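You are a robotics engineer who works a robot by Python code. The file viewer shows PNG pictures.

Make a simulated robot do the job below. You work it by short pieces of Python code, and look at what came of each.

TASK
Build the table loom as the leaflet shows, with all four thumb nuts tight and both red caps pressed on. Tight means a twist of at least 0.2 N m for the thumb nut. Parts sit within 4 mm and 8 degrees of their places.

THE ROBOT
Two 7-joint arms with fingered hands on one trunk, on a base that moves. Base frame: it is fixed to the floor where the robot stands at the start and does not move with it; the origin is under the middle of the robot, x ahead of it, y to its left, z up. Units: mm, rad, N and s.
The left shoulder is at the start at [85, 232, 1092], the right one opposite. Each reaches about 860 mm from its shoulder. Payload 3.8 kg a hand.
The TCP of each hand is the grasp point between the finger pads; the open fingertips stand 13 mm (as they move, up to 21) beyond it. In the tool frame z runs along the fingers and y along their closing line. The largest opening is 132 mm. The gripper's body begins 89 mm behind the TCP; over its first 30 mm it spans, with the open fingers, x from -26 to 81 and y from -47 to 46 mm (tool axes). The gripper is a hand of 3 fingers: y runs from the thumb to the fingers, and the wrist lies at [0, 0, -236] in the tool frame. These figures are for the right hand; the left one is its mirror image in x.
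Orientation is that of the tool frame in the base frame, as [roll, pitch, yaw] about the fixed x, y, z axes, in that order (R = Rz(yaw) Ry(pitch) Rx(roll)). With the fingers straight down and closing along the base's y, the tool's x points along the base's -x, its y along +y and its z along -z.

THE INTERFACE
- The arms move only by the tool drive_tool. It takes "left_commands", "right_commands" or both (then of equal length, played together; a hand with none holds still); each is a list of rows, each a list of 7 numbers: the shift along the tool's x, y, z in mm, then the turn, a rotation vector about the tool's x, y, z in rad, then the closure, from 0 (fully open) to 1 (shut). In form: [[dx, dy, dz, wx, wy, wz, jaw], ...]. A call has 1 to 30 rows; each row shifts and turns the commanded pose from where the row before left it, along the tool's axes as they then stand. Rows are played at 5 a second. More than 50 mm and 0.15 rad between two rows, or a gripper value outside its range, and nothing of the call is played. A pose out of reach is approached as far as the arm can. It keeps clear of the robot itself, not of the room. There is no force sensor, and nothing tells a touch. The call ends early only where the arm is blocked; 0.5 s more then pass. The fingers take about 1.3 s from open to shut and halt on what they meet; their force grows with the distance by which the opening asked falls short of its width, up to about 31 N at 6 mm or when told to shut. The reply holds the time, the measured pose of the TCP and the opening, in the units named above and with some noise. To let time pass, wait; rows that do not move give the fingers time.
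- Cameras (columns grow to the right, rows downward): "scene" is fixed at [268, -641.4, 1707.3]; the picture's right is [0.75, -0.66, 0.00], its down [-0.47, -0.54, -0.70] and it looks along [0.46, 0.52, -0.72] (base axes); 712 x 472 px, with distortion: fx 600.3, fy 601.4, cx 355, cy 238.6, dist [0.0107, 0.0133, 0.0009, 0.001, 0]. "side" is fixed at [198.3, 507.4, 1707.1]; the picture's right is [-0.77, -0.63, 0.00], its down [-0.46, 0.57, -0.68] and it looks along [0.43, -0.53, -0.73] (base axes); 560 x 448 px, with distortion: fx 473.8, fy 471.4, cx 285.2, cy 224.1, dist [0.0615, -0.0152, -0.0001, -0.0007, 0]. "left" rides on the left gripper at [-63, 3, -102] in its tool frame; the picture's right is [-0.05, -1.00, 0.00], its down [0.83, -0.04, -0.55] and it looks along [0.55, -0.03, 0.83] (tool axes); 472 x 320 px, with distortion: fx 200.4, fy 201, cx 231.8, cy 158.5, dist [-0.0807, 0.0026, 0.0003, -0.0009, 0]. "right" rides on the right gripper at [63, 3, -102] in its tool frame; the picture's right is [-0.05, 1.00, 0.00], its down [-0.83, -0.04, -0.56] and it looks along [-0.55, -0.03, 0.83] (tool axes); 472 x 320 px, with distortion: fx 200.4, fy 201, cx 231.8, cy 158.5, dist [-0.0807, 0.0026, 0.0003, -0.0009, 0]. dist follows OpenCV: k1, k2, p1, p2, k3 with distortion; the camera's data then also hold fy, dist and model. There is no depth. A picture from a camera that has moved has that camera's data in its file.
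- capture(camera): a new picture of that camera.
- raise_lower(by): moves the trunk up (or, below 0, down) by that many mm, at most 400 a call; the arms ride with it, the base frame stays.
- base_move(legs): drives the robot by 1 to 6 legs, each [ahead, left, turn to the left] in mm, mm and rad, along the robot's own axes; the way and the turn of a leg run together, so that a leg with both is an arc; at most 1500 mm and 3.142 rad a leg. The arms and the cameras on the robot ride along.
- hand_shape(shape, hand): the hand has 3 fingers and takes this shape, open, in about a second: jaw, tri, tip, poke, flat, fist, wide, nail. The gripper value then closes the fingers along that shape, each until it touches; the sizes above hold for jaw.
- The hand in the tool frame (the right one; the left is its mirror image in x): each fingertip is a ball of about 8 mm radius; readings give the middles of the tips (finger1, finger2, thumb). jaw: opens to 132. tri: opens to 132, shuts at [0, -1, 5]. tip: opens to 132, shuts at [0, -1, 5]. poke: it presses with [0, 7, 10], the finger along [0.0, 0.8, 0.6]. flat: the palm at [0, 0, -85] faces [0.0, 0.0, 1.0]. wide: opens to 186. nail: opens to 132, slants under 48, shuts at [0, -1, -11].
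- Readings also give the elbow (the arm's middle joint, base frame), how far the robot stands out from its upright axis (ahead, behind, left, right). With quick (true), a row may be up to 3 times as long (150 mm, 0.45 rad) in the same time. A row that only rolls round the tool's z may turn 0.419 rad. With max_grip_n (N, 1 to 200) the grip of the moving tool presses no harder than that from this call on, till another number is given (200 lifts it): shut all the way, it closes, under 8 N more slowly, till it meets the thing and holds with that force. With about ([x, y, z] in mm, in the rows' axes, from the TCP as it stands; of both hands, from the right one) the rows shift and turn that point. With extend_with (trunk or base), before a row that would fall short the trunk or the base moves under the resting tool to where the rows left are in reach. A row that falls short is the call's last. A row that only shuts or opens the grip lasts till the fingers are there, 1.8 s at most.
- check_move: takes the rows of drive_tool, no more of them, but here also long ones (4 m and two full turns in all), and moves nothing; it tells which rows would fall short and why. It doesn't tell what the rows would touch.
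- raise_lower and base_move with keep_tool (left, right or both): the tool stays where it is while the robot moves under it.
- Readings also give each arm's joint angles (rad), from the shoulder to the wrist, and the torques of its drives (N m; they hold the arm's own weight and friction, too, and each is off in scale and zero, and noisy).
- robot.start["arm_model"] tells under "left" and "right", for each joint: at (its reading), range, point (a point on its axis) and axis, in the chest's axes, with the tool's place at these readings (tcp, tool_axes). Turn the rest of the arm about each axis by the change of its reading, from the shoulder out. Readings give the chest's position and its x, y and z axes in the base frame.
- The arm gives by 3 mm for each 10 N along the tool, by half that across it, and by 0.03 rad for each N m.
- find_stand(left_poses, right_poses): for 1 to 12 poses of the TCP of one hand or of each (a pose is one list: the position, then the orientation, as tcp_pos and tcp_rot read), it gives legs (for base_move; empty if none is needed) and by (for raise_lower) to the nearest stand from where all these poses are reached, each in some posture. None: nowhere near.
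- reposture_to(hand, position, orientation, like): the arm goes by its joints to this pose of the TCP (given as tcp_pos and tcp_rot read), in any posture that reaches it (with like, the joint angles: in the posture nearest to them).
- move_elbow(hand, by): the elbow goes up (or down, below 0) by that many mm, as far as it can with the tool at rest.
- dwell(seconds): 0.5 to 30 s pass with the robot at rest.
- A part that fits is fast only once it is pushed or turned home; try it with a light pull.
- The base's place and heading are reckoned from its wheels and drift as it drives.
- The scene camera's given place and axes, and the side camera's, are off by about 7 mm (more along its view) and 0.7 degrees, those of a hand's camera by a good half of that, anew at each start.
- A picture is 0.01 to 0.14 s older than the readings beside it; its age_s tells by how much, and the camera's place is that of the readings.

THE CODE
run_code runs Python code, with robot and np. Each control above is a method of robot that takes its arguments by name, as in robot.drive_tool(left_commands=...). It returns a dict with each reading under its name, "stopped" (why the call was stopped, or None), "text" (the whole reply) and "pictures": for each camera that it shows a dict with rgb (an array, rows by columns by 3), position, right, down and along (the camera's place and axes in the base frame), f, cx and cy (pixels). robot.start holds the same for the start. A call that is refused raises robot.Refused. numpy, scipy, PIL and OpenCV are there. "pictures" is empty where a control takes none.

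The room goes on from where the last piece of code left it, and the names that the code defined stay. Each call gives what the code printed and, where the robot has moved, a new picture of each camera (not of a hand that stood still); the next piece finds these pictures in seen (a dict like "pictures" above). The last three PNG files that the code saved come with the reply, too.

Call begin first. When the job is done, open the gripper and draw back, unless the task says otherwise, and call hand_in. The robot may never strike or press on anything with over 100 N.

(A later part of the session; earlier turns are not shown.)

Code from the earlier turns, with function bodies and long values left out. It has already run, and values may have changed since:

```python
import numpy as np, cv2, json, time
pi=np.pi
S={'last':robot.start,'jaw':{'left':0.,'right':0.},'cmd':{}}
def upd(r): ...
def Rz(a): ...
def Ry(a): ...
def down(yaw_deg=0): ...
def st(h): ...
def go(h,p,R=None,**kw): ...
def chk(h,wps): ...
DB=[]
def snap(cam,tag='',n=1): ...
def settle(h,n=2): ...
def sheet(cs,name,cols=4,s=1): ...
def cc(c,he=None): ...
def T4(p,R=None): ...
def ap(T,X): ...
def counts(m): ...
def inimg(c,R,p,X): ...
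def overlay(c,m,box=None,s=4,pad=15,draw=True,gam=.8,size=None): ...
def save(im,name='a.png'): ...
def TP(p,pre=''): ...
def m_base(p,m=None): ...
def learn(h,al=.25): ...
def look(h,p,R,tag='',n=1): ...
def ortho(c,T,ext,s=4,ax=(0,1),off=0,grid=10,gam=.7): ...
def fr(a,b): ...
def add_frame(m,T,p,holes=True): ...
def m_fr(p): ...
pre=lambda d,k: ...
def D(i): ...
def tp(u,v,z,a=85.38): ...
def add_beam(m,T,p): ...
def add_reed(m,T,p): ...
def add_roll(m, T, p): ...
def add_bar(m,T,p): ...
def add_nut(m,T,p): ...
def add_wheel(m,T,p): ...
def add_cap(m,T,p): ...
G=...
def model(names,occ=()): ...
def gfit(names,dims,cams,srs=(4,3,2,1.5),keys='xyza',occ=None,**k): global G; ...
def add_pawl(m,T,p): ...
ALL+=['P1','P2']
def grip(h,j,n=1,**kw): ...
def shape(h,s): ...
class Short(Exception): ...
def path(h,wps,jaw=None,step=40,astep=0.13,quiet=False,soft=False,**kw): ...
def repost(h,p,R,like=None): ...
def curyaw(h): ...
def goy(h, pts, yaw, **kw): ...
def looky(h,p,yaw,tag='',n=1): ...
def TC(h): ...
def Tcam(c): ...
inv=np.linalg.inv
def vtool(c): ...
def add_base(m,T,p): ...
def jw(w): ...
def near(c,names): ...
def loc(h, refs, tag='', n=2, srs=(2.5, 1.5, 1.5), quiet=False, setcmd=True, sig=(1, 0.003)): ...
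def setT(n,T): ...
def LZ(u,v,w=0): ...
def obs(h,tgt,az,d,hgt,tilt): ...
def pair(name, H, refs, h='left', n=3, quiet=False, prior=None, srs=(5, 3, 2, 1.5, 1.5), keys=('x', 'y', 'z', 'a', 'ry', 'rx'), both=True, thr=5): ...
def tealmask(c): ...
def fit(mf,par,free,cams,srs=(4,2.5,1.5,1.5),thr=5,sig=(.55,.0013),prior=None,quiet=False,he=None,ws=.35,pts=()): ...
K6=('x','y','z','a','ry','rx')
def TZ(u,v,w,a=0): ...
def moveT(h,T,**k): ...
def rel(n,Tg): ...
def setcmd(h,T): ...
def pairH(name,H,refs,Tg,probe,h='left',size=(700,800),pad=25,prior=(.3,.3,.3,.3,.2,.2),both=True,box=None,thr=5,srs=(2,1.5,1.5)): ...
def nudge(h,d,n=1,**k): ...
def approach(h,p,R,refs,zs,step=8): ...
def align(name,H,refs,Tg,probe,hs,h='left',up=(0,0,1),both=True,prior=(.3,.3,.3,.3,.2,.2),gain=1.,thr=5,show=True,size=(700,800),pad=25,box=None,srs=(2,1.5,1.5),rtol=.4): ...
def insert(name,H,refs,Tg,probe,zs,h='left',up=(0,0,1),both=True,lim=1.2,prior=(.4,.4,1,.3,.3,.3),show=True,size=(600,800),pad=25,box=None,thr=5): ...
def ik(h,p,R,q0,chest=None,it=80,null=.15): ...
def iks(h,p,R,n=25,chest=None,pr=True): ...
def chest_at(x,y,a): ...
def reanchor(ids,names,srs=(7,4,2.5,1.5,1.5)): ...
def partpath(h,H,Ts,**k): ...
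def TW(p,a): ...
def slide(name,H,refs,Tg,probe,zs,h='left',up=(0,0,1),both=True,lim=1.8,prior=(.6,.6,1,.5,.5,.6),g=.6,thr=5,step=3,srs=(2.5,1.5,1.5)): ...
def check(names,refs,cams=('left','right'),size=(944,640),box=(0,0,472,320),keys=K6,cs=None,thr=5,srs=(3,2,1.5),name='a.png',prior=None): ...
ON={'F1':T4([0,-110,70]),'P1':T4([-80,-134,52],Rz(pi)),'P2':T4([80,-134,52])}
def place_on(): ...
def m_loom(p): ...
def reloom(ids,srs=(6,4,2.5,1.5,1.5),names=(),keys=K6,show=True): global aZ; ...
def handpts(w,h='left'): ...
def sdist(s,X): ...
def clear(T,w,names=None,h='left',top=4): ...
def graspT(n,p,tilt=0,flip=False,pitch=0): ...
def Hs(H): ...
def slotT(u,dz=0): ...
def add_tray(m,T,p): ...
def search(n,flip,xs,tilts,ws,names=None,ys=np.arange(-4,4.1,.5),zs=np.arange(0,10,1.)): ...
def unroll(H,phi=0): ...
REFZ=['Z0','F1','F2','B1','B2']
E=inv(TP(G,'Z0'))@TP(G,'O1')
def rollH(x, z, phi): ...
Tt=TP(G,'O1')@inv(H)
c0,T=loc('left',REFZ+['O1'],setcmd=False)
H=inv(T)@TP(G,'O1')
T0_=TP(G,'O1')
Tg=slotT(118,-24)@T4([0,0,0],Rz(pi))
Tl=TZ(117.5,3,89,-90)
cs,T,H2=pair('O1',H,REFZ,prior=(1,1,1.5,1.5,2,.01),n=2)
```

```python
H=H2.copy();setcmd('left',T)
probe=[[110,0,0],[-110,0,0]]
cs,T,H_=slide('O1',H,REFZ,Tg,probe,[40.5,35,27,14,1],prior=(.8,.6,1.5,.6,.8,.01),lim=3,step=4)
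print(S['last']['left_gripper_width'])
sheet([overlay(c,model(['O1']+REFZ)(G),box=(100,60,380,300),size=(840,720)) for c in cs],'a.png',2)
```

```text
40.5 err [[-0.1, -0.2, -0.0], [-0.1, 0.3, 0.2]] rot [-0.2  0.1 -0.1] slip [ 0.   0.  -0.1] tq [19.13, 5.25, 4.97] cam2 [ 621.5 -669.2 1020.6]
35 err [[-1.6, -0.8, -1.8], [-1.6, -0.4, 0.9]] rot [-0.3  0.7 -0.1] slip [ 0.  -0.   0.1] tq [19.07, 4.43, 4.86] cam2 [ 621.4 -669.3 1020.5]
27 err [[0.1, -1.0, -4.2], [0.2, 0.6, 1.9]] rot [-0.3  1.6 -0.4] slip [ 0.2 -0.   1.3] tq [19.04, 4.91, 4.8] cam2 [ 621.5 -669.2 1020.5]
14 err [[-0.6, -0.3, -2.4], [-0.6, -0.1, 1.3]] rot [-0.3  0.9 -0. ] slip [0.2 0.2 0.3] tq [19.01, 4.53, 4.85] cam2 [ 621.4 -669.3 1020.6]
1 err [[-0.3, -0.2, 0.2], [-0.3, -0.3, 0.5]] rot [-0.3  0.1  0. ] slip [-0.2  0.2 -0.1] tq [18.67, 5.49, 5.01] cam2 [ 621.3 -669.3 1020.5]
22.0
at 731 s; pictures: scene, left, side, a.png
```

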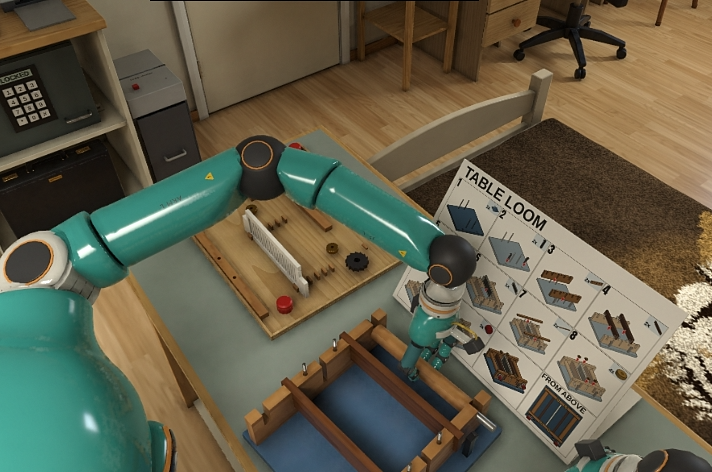

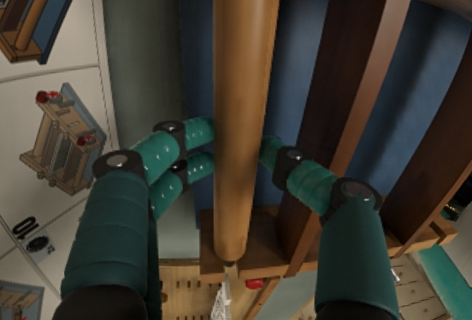

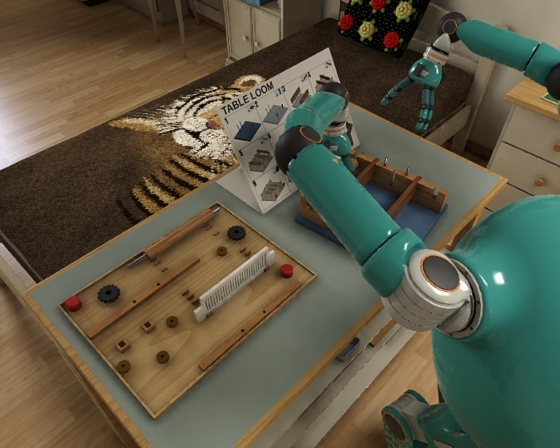

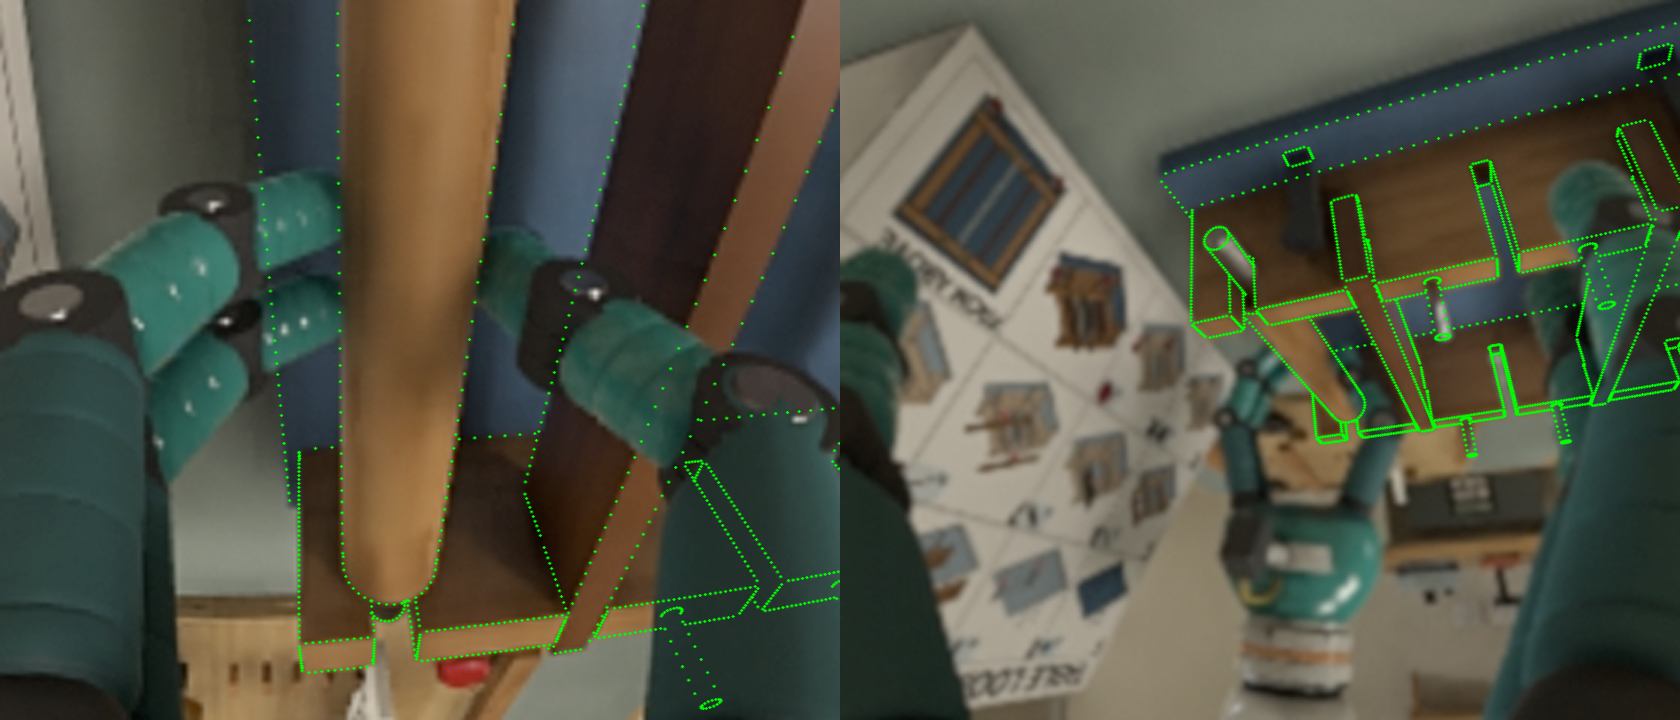

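```python
nudge('left',[0,0,-2]);settle('left',1)
grip('left',jw(38),2,max_grip_n=8)
nudge('left',[0,0,50],4);settle('left',1)
setT('O1',Tg);ALL.append('O1');ON['O1']=inv(TP(G,'Z0'))@Tg
ids=[snap('left','',2)['id'],snap('right','',2)['id']]
cs=reloom(ids,srs=(3,2,1.5),names=['O1'],keys=('x','y','z','a','ry'))
```

```text
Z0x=578.14(0.44) Z0y=-318.92(0.43) Z0a=2.37(0.06) | med 0.28 [415, 859]
O1 on base [117.79  -0.67  46.25] [-90.04  -0.41   0.  ]
at 734 s; pictures: scene, left, side, a.png
```

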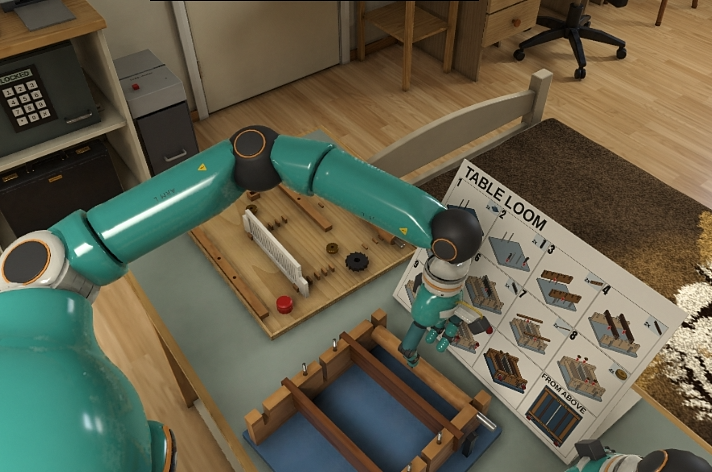

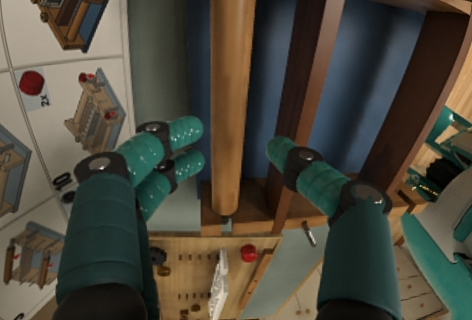

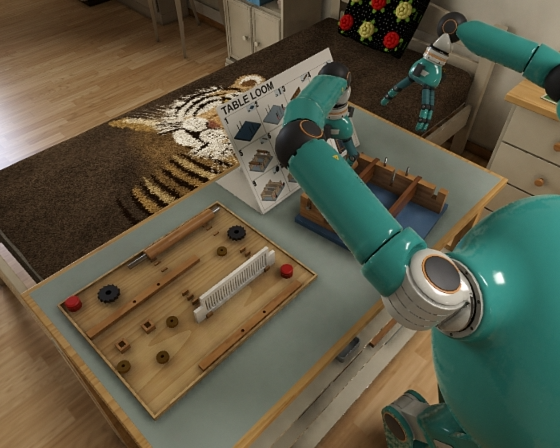

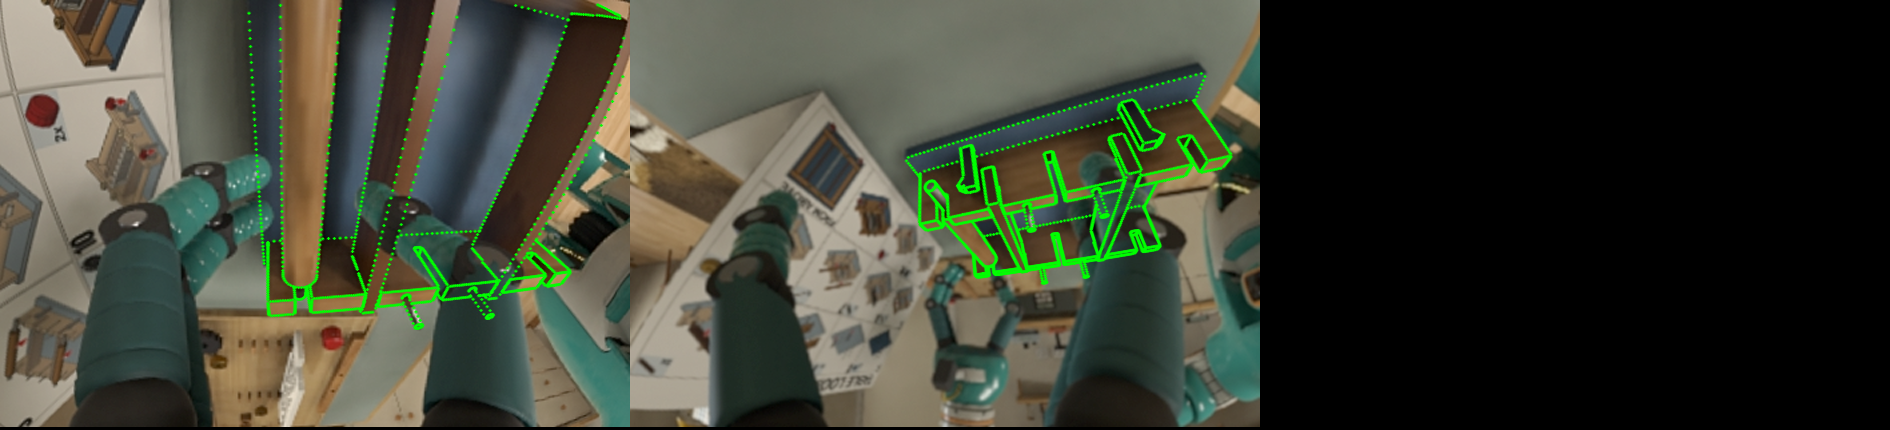

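```python
for phi in(0,4,7,10):
    Hh=rollH(2,3.0,phi);print(phi,clear(TP(G,'O2')@inv(Hh),33,names=['O2','T0','C2','W1','W2']))
Tg=slotT(-118,-24)@T4([0,0,0],Rz(pi))
for phi in(0,-7,-12):
    Hh=rollH(2,3.0,phi);print(phi,(Tg@inv(Hh))[:3,3],clear(Tg@inv(Hh),36,names=['F1','F2','B1','Z0','P1']))
p,R=obs('right',LZ(-118,-115,70),65,150,70,27);print(p)
go('left',S['cmd']['left'][0]+[0,0,45],down(-87.5))
goy('left',[[700,-100,965],[800,20,950],[890,48,900]],85.3,jaw=jw(33))
chk('right',[(p+[0,0,0],R)])
```

```text
0 [(0.0, 'T0', 'thumb'), (2.1, 'O2', 'thumb'), (3.5, 'floor', ''), (3.8, 'O2', 'finger')]
4 [(1.7, 'T0', 'thumb'), (1.7, 'floor', ''), (2.1, 'O2', 'thumb'), (3.8, 'O2', 'finger')]
7 [(0.4, 'floor', ''), (2.1, 'O2', 'thumb'), (2.9, 'T0', 'thumb'), (3.8, 'O2', 'finger')]
10 [(-1.0, 'floor', ''), (2.1, 'O2', 'thumb'), (3.8, 'O2', 'finger'), (4.2, 'T0', 'thumb')]
0 [ 461.08 -326.38  868.47] [(-5.1, 'B1', 'finger'), (36.5, 'Z0', 'finger'), (37.5, 'Z0', 'thumb'), (48.2, 'floor', '')]
-7 [ 460.71 -326.4   868.61] [(-1.0, 'B1', 'finger'), (34.3, 'Z0', 'thumb'), (39.8, 'Z0', 'finger'), (46.0, 'floor', '')]
-12 [ 460.43 -326.41  868.68] [(1.3, 'B1', 'finger'), (32.1, 'Z0', 'thumb'), (42.2, 'Z0', 'finger'), (43.8, 'floor', '')]
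[ 401.6  -574.64  959.  ]
left pos [ 697.7 -319.4  961.5] err [ 0.59 -1.35  0.65] [-0.22 -0.16  0.15] w 37.3 q [ 2.39  0.74 -1.69  1.28 -1.11  1.48 -1.76] t 735.2
left pos [891.3  46.5 899.4] err [ 1.3 -1.5 -0.6] [-0.   -0.03  0.28] w 33.1 q [ 2.24  1.23 -2.07  0.91 -0.99  1.39  0.29] t 740.7
every row is in reach
right fingertips at the last pose, as now bent (base frame): [[332.0, -552.0, 950.0], [341.0, -533.0, 960.0], [472.0, -605.0, 956.0]]
at 741 s; pictures: scene, left, side
```

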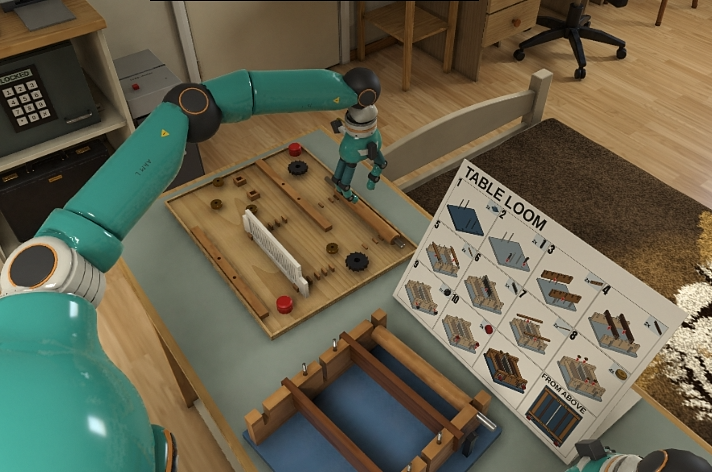

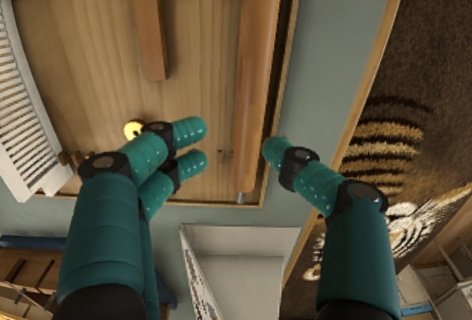

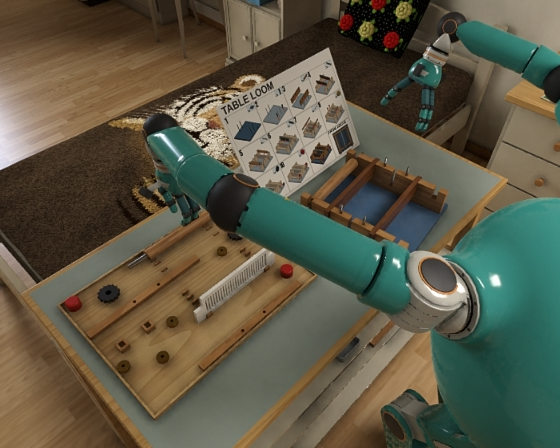

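```python
go('right',p,R)
for phi in(-16,-20):
    Hh=rollH(2,3.0,phi);Tt=Tg@inv(Hh);print(phi,clear(Tt,34,names=['F1','F2','B1','Z0','P1']))
Hh=rollH(2,3.0,-18);Tt=Tg@inv(Hh)
chk('left',[(np.array([780,20,965.]),down(20)),(np.array([670,-120,965.]),down(-60)),(np.array([560,-300,965.]),down(-87.5)),(Tt[:3,3]+[0,0,60],Tt[:3,:3]),(Tt[:3,3],Tt[:3,:3])])
H=rollH(2,3.0,4);Tt=TP(G,'O2')@inv(H)
go('left',Tt[:3,3]+[0,0,45],Tt[:3,:3])
REFT=['O2','C2','T0','W2']
c,T=approach('left',Tt[:3,3],Tt[:3,:3],REFT,[35,22,12,4],step=6)
go('left',Tt[:3,3],Tt[:3,:3],step=3);settle('left',1)
c0,T=loc('left',REFT,setcmd=False);print(inv(T)@TP(G,'O2'))
save(overlay(c0,model(REFT)(G),box=(0,0,472,320),size=(944,640)),'a.png')
```

```text
right pos [ 401.5 -576.8  958.1] err [-0.1  -2.16 -0.9 ] [-0.11  0.2   0.02] w 132.0 q [ 1.65  2.04 -1.1   2.14  2.31 -1.23 -2.6 ] t 742.8
-16 [(4.0, 'B1', 'finger'), (30.7, 'Z0', 'thumb'), (42.4, 'floor', ''), (43.8, 'Z0', 'finger')]
-20 [(5.7, 'B1', 'finger'), (29.1, 'Z0', 'thumb'), (40.8, 'floor', ''), (45.6, 'Z0', 'finger')]
every row is in reach
left fingertips at the last pose, as now bent (base frame): [[486.0, -338.0, 873.0], [485.0, -314.0, 873.0], [437.0, -328.0, 858.0]]
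left pos [906.4  50.  868.6] err [ 0.59 -1.58 -0.08] [0.08 0.29 0.15] w 33.1 q [ 2.17  1.23 -2.06  0.93 -1.02  1.26  0.29] t 743.4
35 off [ 0.09 -0.54  0.35] [0.16 0.11 0.21]
22 off [-0.73  0.62 -0.27] [0.22 0.11 0.22]
12 off [-0.76  1.01 -0.15] [0.27 0.03 0.23]
4 off [ 1.06 -0.56  0.45] [ 0.11 -0.02 -0.19]
left pos [906.7  49.5 826.3] err [ 0.89 -2.08  2.62] [-0.06 -0.04 -0.14] w 33.1 q [ 2.1   1.21 -2.07  0.94 -1.    1.17  0.28] t 748.7
 | med 0.27 [146]
vis [906.52  51.33 824.66] -cmd [ 0.7  -0.26  0.97] [ 0.1  -0.21 -0.06] -meas [-0.08  1.73 -1.64]
[[-1.    0.   -0.    1.81]
 [ 0.    1.   -0.07 -0.5 ]
 [ 0.   -0.07 -1.    3.92]
 [ 0.    0.    0.    1.  ]]
at 749 s; pictures: scene, right, left, side, a.png
```

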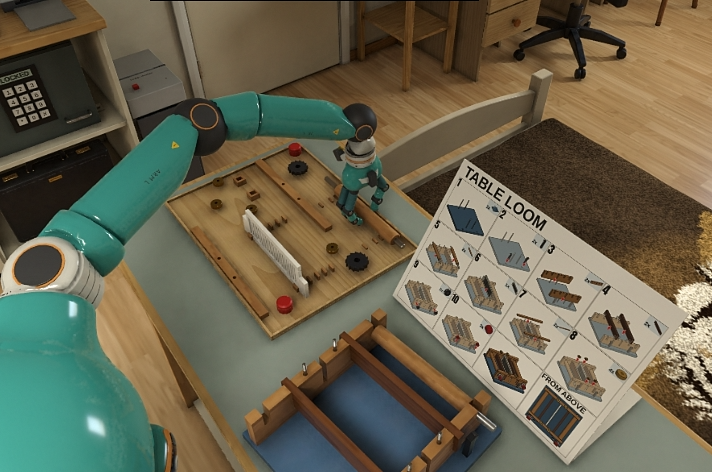

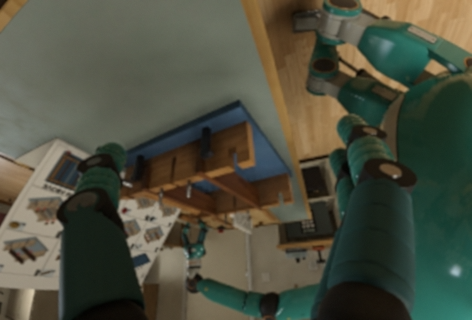

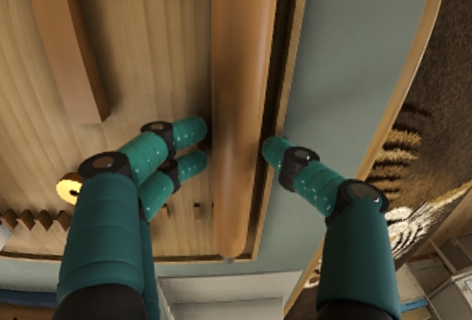

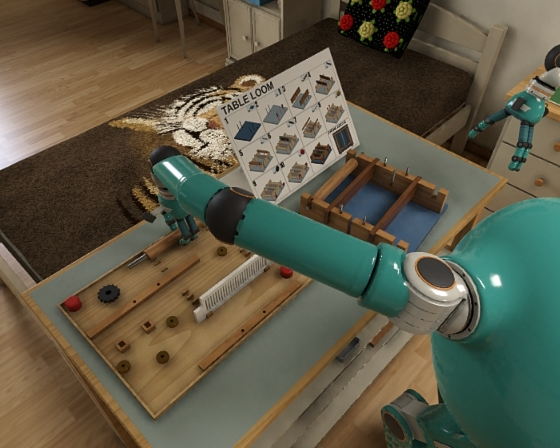

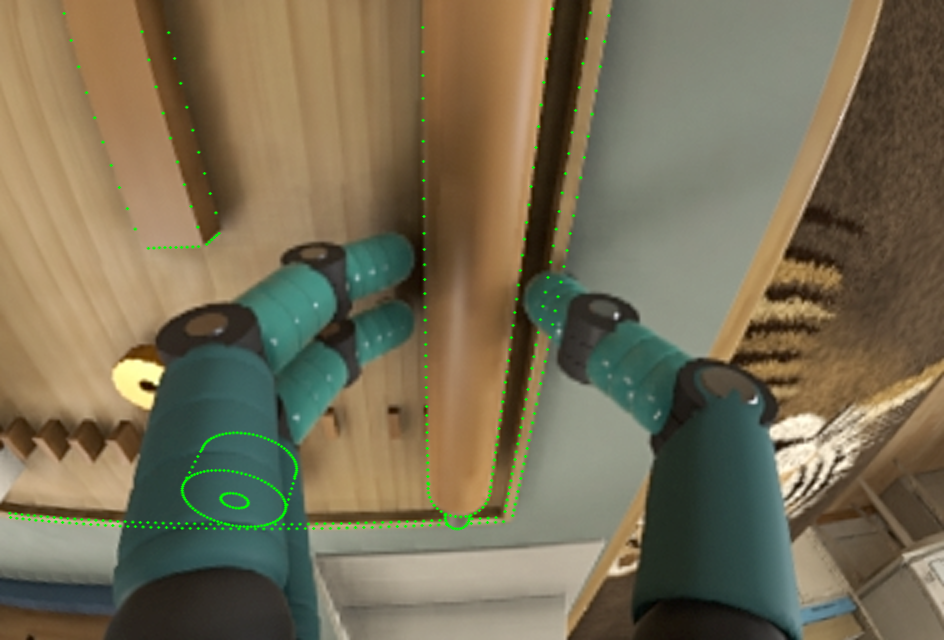

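```python
nudge('left',[-.5,0,-1.7]);settle('left',1)
c0,T=loc('left',REFT,setcmd=False);H=inv(T)@TP(G,'O2');print(H[:3,3])
grip('left',1,1,max_grip_n=7);grip('left',1,1,max_grip_n=14);st('left')
ALL.remove('O2');REFT=['C2','T0']
nudge('left',[0,0,15],3);settle('left',1)
for k in range(3):
    cs,T,H2=pair('O2',H,REFT,both=False,prior=(.6,1,2,1.5,2,.01),n=2,quiet=True);print(S['last']['clock'],H2[:3,3],G['O2ry'],S['last']['left_gripper_width'])
    if k<2: upd(robot.dwell(seconds=2.5))
save(overlay(cs[0],model(['O2']+REFT)(G),box=(0,0,472,320),size=(944,640)),'a.png')
```

```text
| med 0.28 [145]
vis [906.74  51.16 824.32] -cmd [ 1.43 -0.42  2.34] [ 0.03 -0.47 -0.06] -meas [-0.26  1.66 -1.68]
[ 1.66 -0.27  3.57]
left pos [907.4  52.  825.5] err [2.09 0.42 3.52] [-0.18 -0.14 -0.2 ] w 22.8 q [ 2.09  1.21 -2.07  0.94 -0.99  1.17  0.28] t 751.7
753.1 [ 1.7  -1.19  3.78] 0.5393674778045715 22.8
755.6 [ 1.62 -1.25  3.64] 0.47348509741236067 22.8
758.1 [ 1.65 -1.26  3.62] 0.4207004751219433 22.8
at 758 s; pictures: scene, left, side, a.png
```

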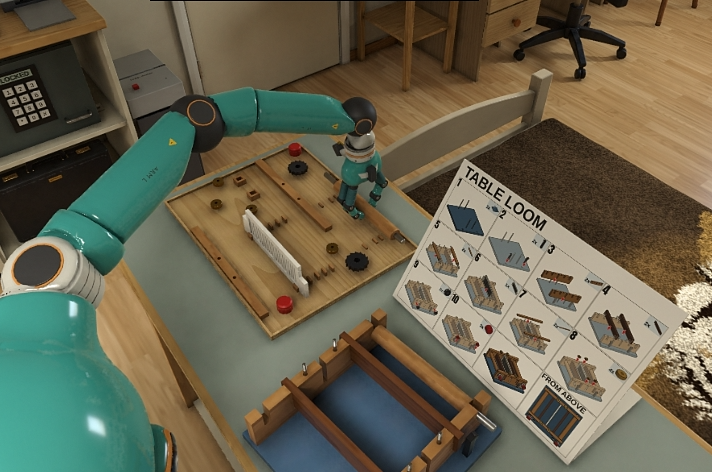

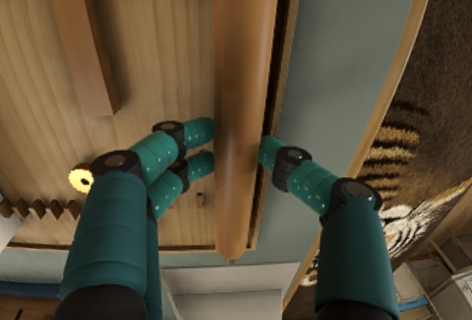

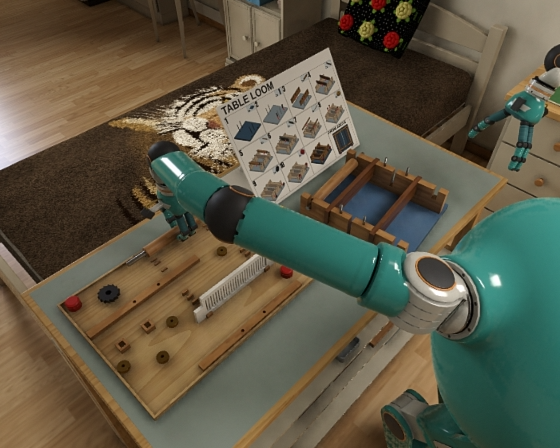

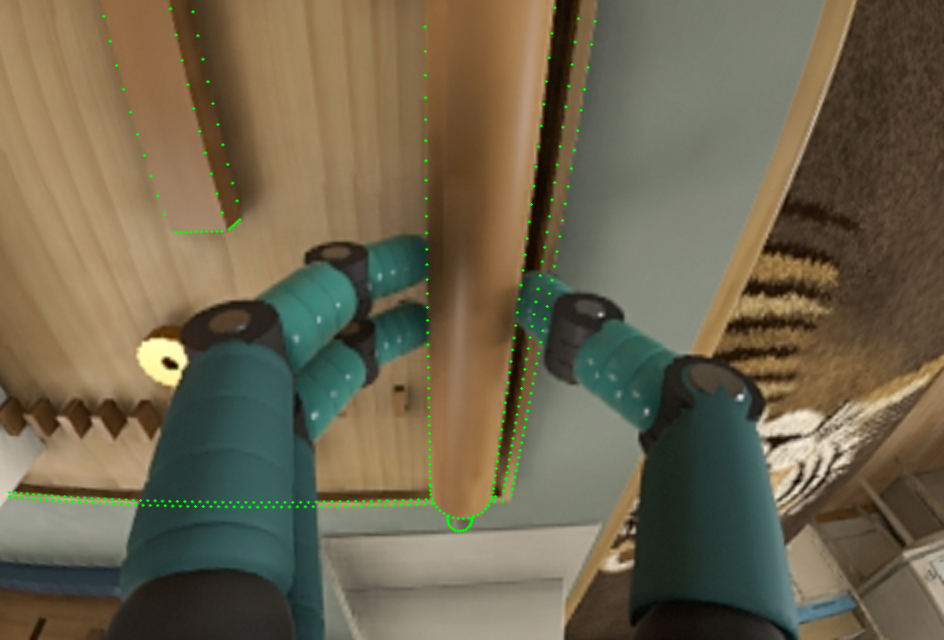

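```python
H=unroll(H2,0)
nudge('left',[0,0,50],3)
partpath('left',H,[TW([860,45,940],85),TW([790,35,965],70),TW([730,10,965],25),TW([700,-40,965],-30),TW([670,-120,965],-80),TW([580,-280,965],-87.5)],step=30,astep=.11)
print(S['last']['left_gripper_width'])
H=unroll(H2,-17)
partpath('left',H,[T4([0,0,85])@Tg,T4([0,0,47])@Tg],step=20,astep=.08);settle('left',1)
REFZ=['Z0','F1','F2','B1','B2']
cs,T,H3=pair('O2',H,REFZ,prior=(1,1,1.5,1.5,2,.01),n=2)
print(inv(Tg)@TP(G,'O2'),H3,S['last']['left_gripper_width'])
sheet([overlay(c,model(['O2']+REFZ)(G),box=(100,60,380,300),size=(840,720)) for c in cs],'a.png',2)
```

```text
left pos [ 578.6 -281.7  971.2] err [-2.72 -0.13  2.57] [-0.23  0.03 -0.1 ] w 22.7 q [ 2.52  0.91 -1.7   1.83 -1.07  1.35 -1.41] t 767.8
22.7
left pos [ 458.9 -324.3  920.7] err [-1.01  1.76  4.39] [-0.22  0.12 -0.1 ] w 22.7 q [ 2.61  0.53 -1.64  2.07 -1.35  1.32 -0.74] t 770.1
O2x=459.45(0.14) O2y=-323.76(0.58) O2z=916.56(0.29) O2a=-88.33(0.08) O2ry=-1.45(0.11) O2rx=-0.23(0.01) | med 0.29 [323, 810]
[[ 1.    0.01 -0.03 -0.69]
 [-0.01  1.    0.   -0.23]
 [ 0.03 -0.    1.   51.09]
 [ 0.    0.    0.    1.  ]] [[-1.   -0.01  0.01  1.98]
 [-0.    0.96  0.29 -1.48]
 [-0.01  0.29 -0.96  2.98]
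 [ 0.    0.    0.    1.  ]] 22.7
at 770 s; pictures: scene, left, side, a.png
```

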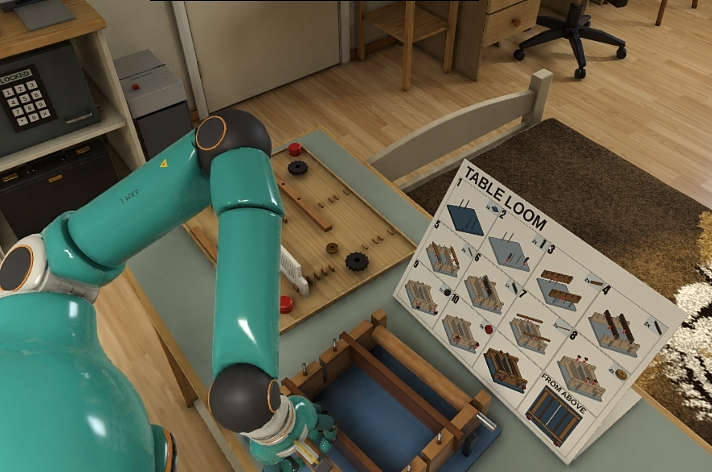

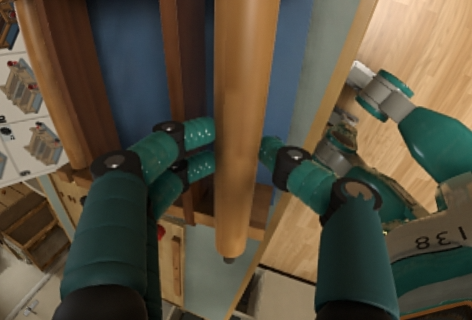

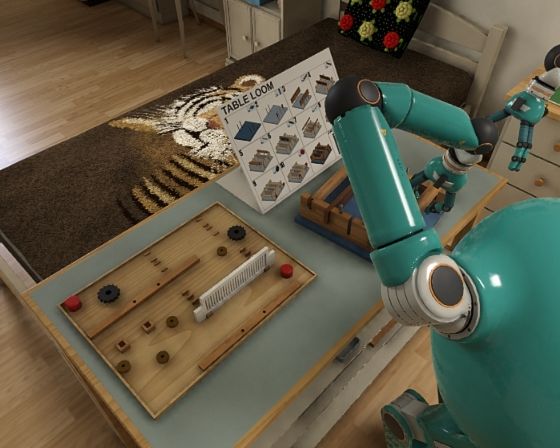

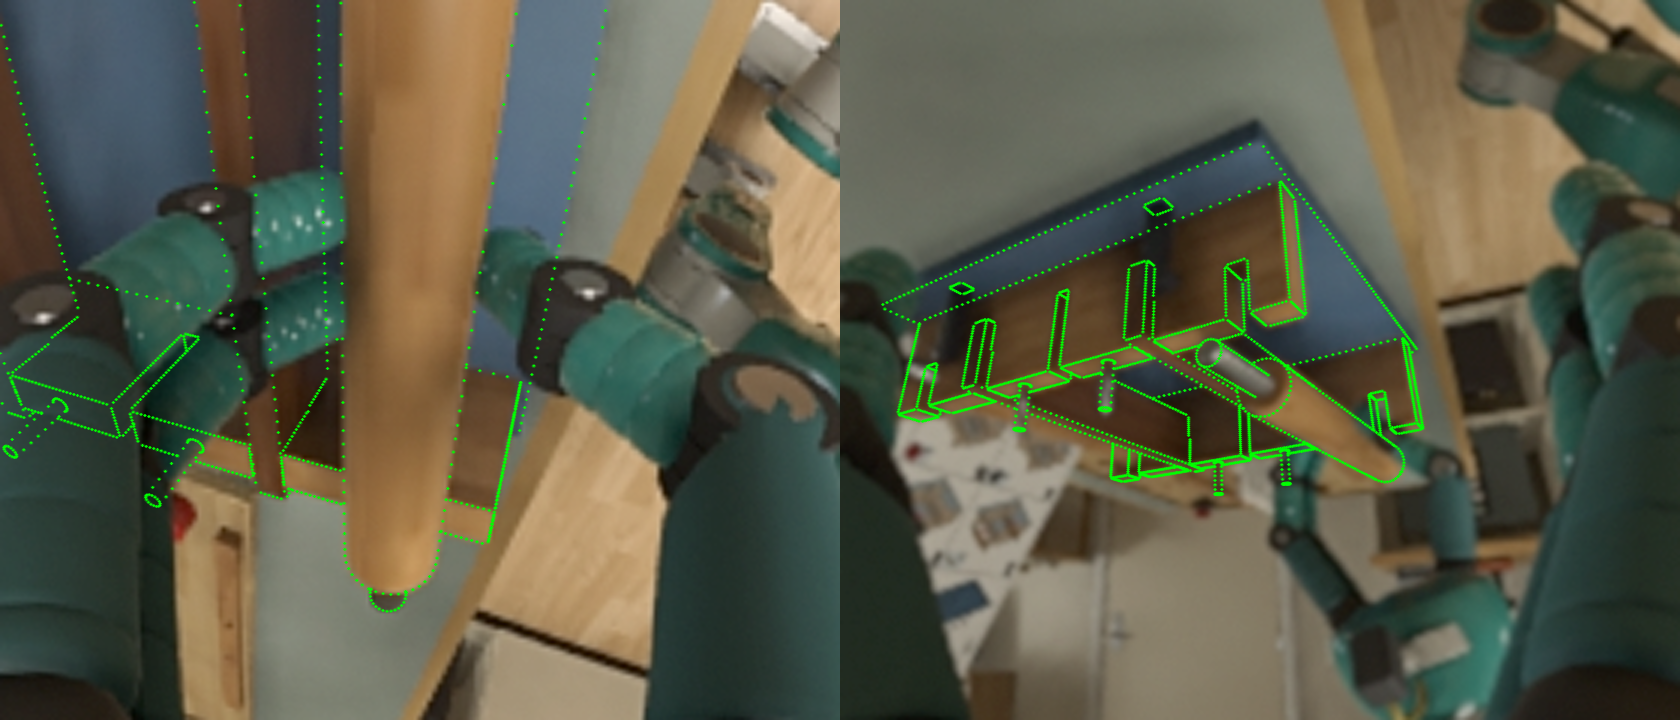

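```python
H=H3.copy();setcmd('left',T)
cs,T,H3=align('O2',H,REFZ,Tg,probe,[45,41.5],prior=(.8,.6,1,.6,.8,.01),show=False)
cs,T,H_=slide('O2',H,REFZ,Tg,probe,[36,31,26,14,1],prior=(.8,.6,1.5,.6,.8,.01),lim=3,step=4)
print(S['last']['left_gripper_width'])
sheet([overlay(c,model(['O2']+REFZ)(G),box=(100,60,380,300),size=(840,720)) for c in cs],'a.png',2)
```

```text
45 err [[0.9, 0.54, -1.36], [0.9, 0.8, -0.82]] rot [ 0.25  0.14 -0.07]
41.5 err [[-0.53, -1.09, -0.25], [-0.53, -0.59, 0.16]] rot [ 0.24  0.11 -0.13]
36 err [[0.1, -0.5, -0.2], [0.1, 0.2, 0.1]] rot [ 0.2  0.1 -0.2] slip [ 0.1 -0.   0.3] tq [13.56, 6.42, 4.4] cam2 [ 353.8 -667.2 1021.5]
31 err [[-0.4, 0.2, -2.3], [-0.3, 0.4, 0.9]] rot [ 0.3  0.8 -0. ] slip [-0.1  0.   0.1] tq [13.1, 5.35, 4.39] cam2 [ 353.9 -667.2 1021.4]
26 err [[-0.5, -0.4, -2.3], [-0.4, 0.4, 1.1]] rot [ 0.2  0.9 -0.2] slip [0.  0.1 0.1] tq [13.03, 5.29, 4.35] cam2 [ 354.  -667.1 1021.7]
14 err [[-0.1, -0.1, 0.2], [-0.1, 0.0, -1.1]] rot [ 0.2 -0.3 -0. ] slip [-0.2 -0.   0.6] tq [13.3, 6.27, 4.57] cam2 [ 353.8 -667.1 1021.6]
1 err [[-0.4, 0.0, 0.1], [-0.4, 0.7, -1.0]] rot [ 0.3 -0.3 -0.2] slip [-0.1  0.   0.4] tq [13.45, 5.49, 4.4] cam2 [ 353.8 -667.  1021.5]
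22.2
at 778 s; pictures: scene, left, side, a.png
```

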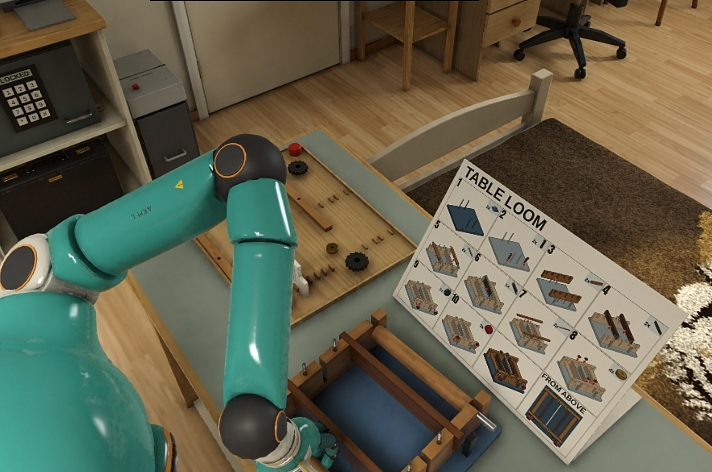

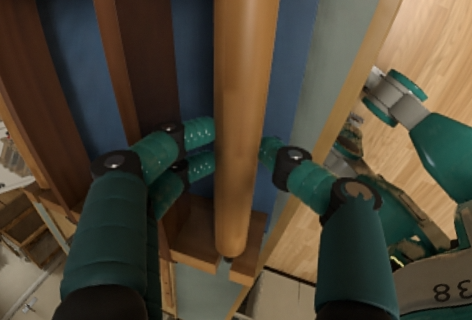

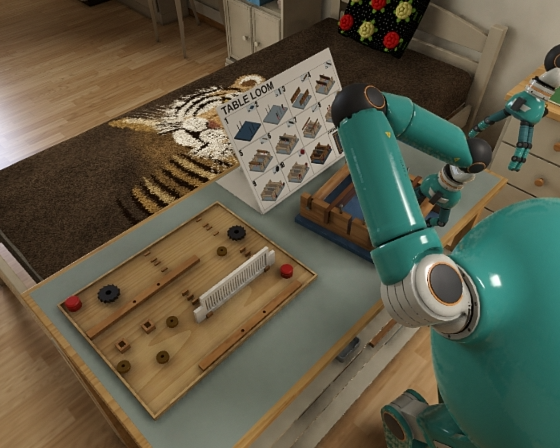

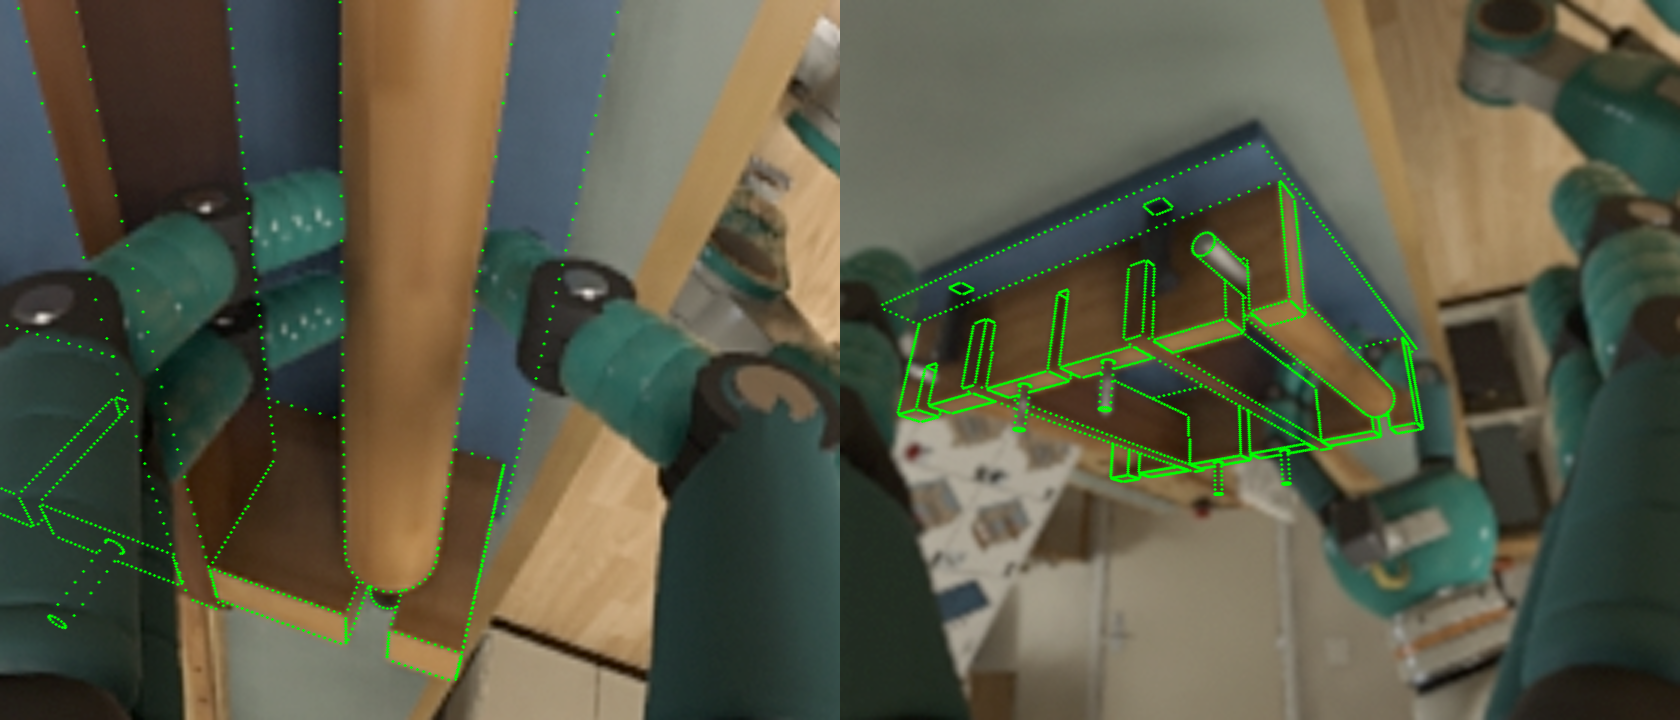

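```python
nudge('left',[0,0,-1.5]);settle('left',1)
grip('left',jw(34),2,max_grip_n=8)
z=S['cmd']['left'][1][:,2]
nudge('left',-z*55,5);settle('left',1)
setT('O2',Tg);ALL.append('O2');ON['O2']=inv(TP(G,'Z0'))@Tg
ids=[snap('left','',2)['id'],snap('right','',2)['id']]
cs=reloom(ids,srs=(3,2,1.5),names=['O2'],keys=('x','y','z','a','ry'))
go('left',[520,-310,980],down(-87.5))
goy('left',[[670,-120,985],[700,60,975]],-5,jaw=jw(60))
settle('left',1);c=snap('left','reed',2)
save(overlay(cc(c),model(['R1','C1','T0'])(G),box=(0,0,472,320),size=(1416,960),draw=False),'b.png')
```

```text
Z0x=577.88(0.44) Z0y=-318.71(0.47) Z0a=2.31(0.06) | med 0.32 [390, 961]
O2 on base [-119.1    -1.48   47.1 ] [-90.18  -0.42   0.  ]
left pos [ 519.7 -308.3  980. ] err [-0.3  1.7  0. ] [ 0.04  0.44 -0.2 ] w 33.1 q [ 2.48  0.79 -1.52  1.85 -1.09  1.43 -1.21] t 783.0
left pos [699.7  59.4 976.3] err [-0.3 -0.6  1.3] [ 0.37 -0.09  0.1 ] w 59.2 q [ 2.37  1.81 -1.71  1.9  -1.25  1.63 -0.74] t 786.0
at 786 s; pictures: scene, left, side, a.png, b.png
```

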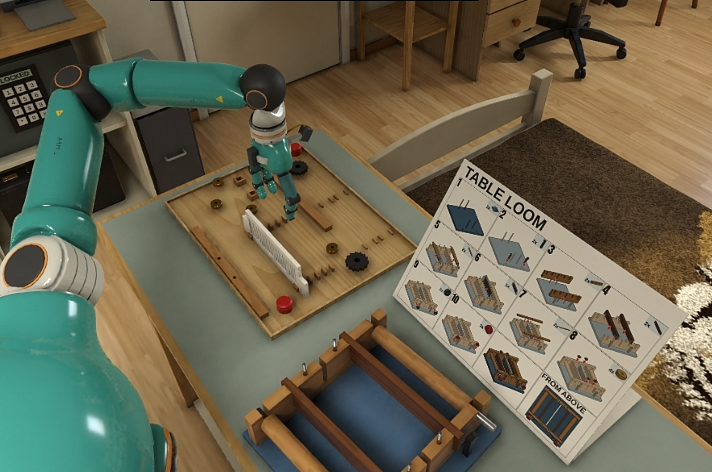

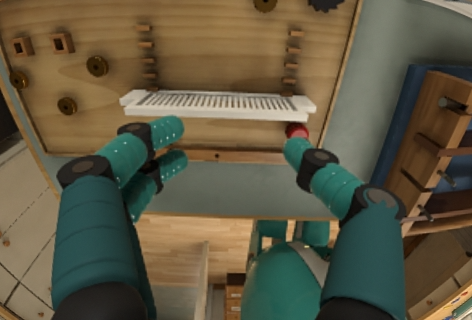

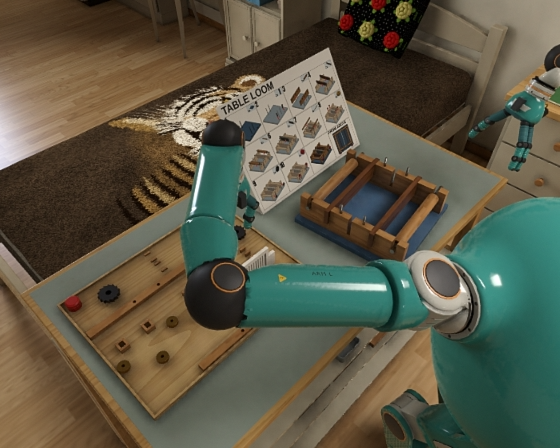

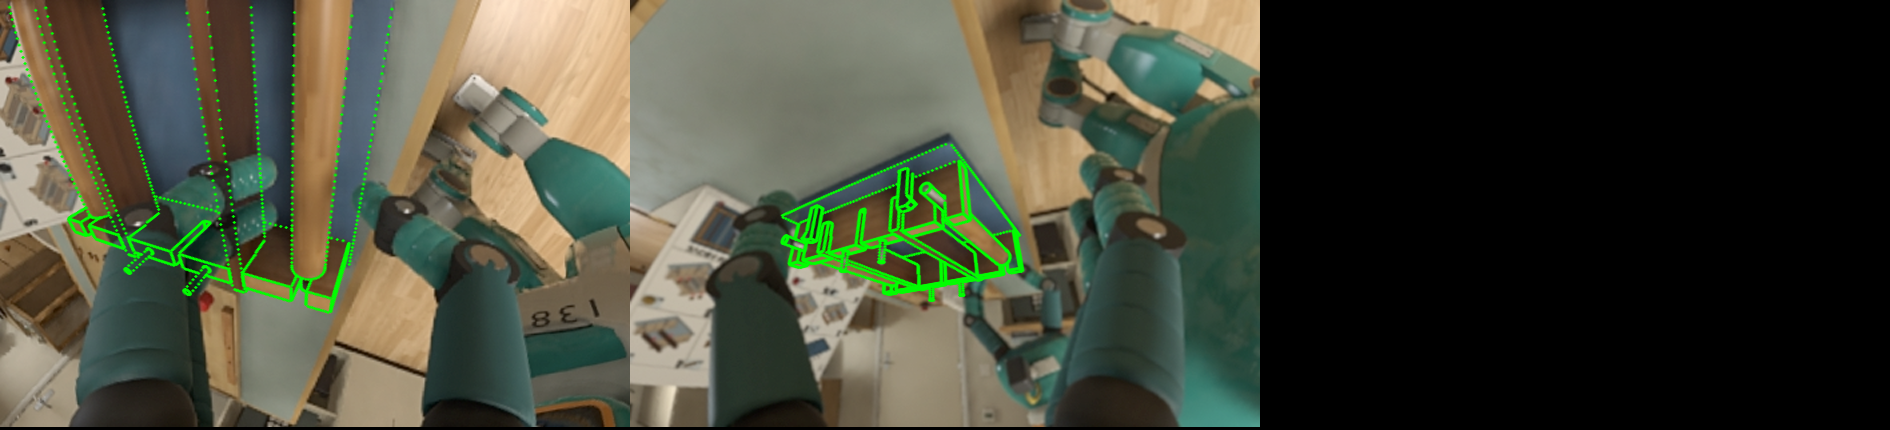

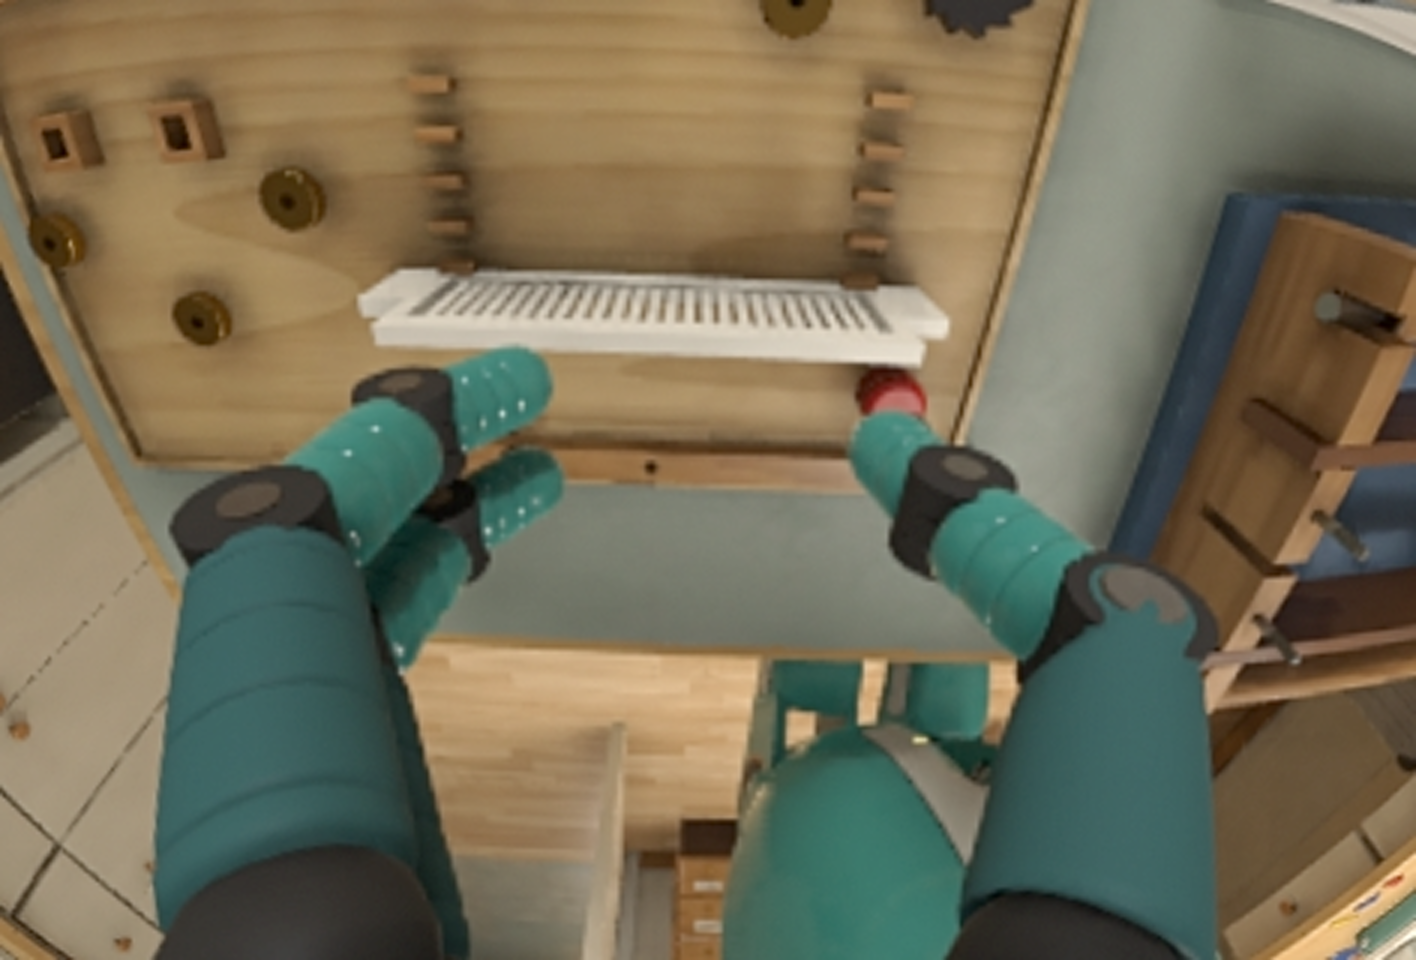

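```python
i1=looky('left',[745,75,915],-5,'reed',2)
i2=looky('left',[700,80,925],-50,'reed',2)
i3=looky('left',[686,80,915],-94.7,'reed',2)
cs=gfit(['R1'],['ra','rb','rs','rt'],[cc(DB[i]) for i in(i1,i2,i3)],keys=('x','y','z','a','rx'),srs=(3,2,1.5,1.5))
save(ortho(cs[0],TP(G,'R1'),(-125,125,-80,10),s=6,ax=(0,2),off=-4),'b.png')
sheet([overlay(c,model(['R1'])(G),size=(630,430),box=(0,0,472,320)) for c in cs],'a.png',3)
```

```text
R1x=685.44(0.46) R1y=79.45(0.61) R1z=879.04(0.94) R1a=85.18(0.07) R1rx=-0.23(0.13) ra=98.03(0.71) rb=118.15(0.81) rs=30.17(0.71) rt=7.88(0.14) | med 0.21 [52, 101, 93]
at 792 s; pictures: scene, left, side, b.png, a.png
```

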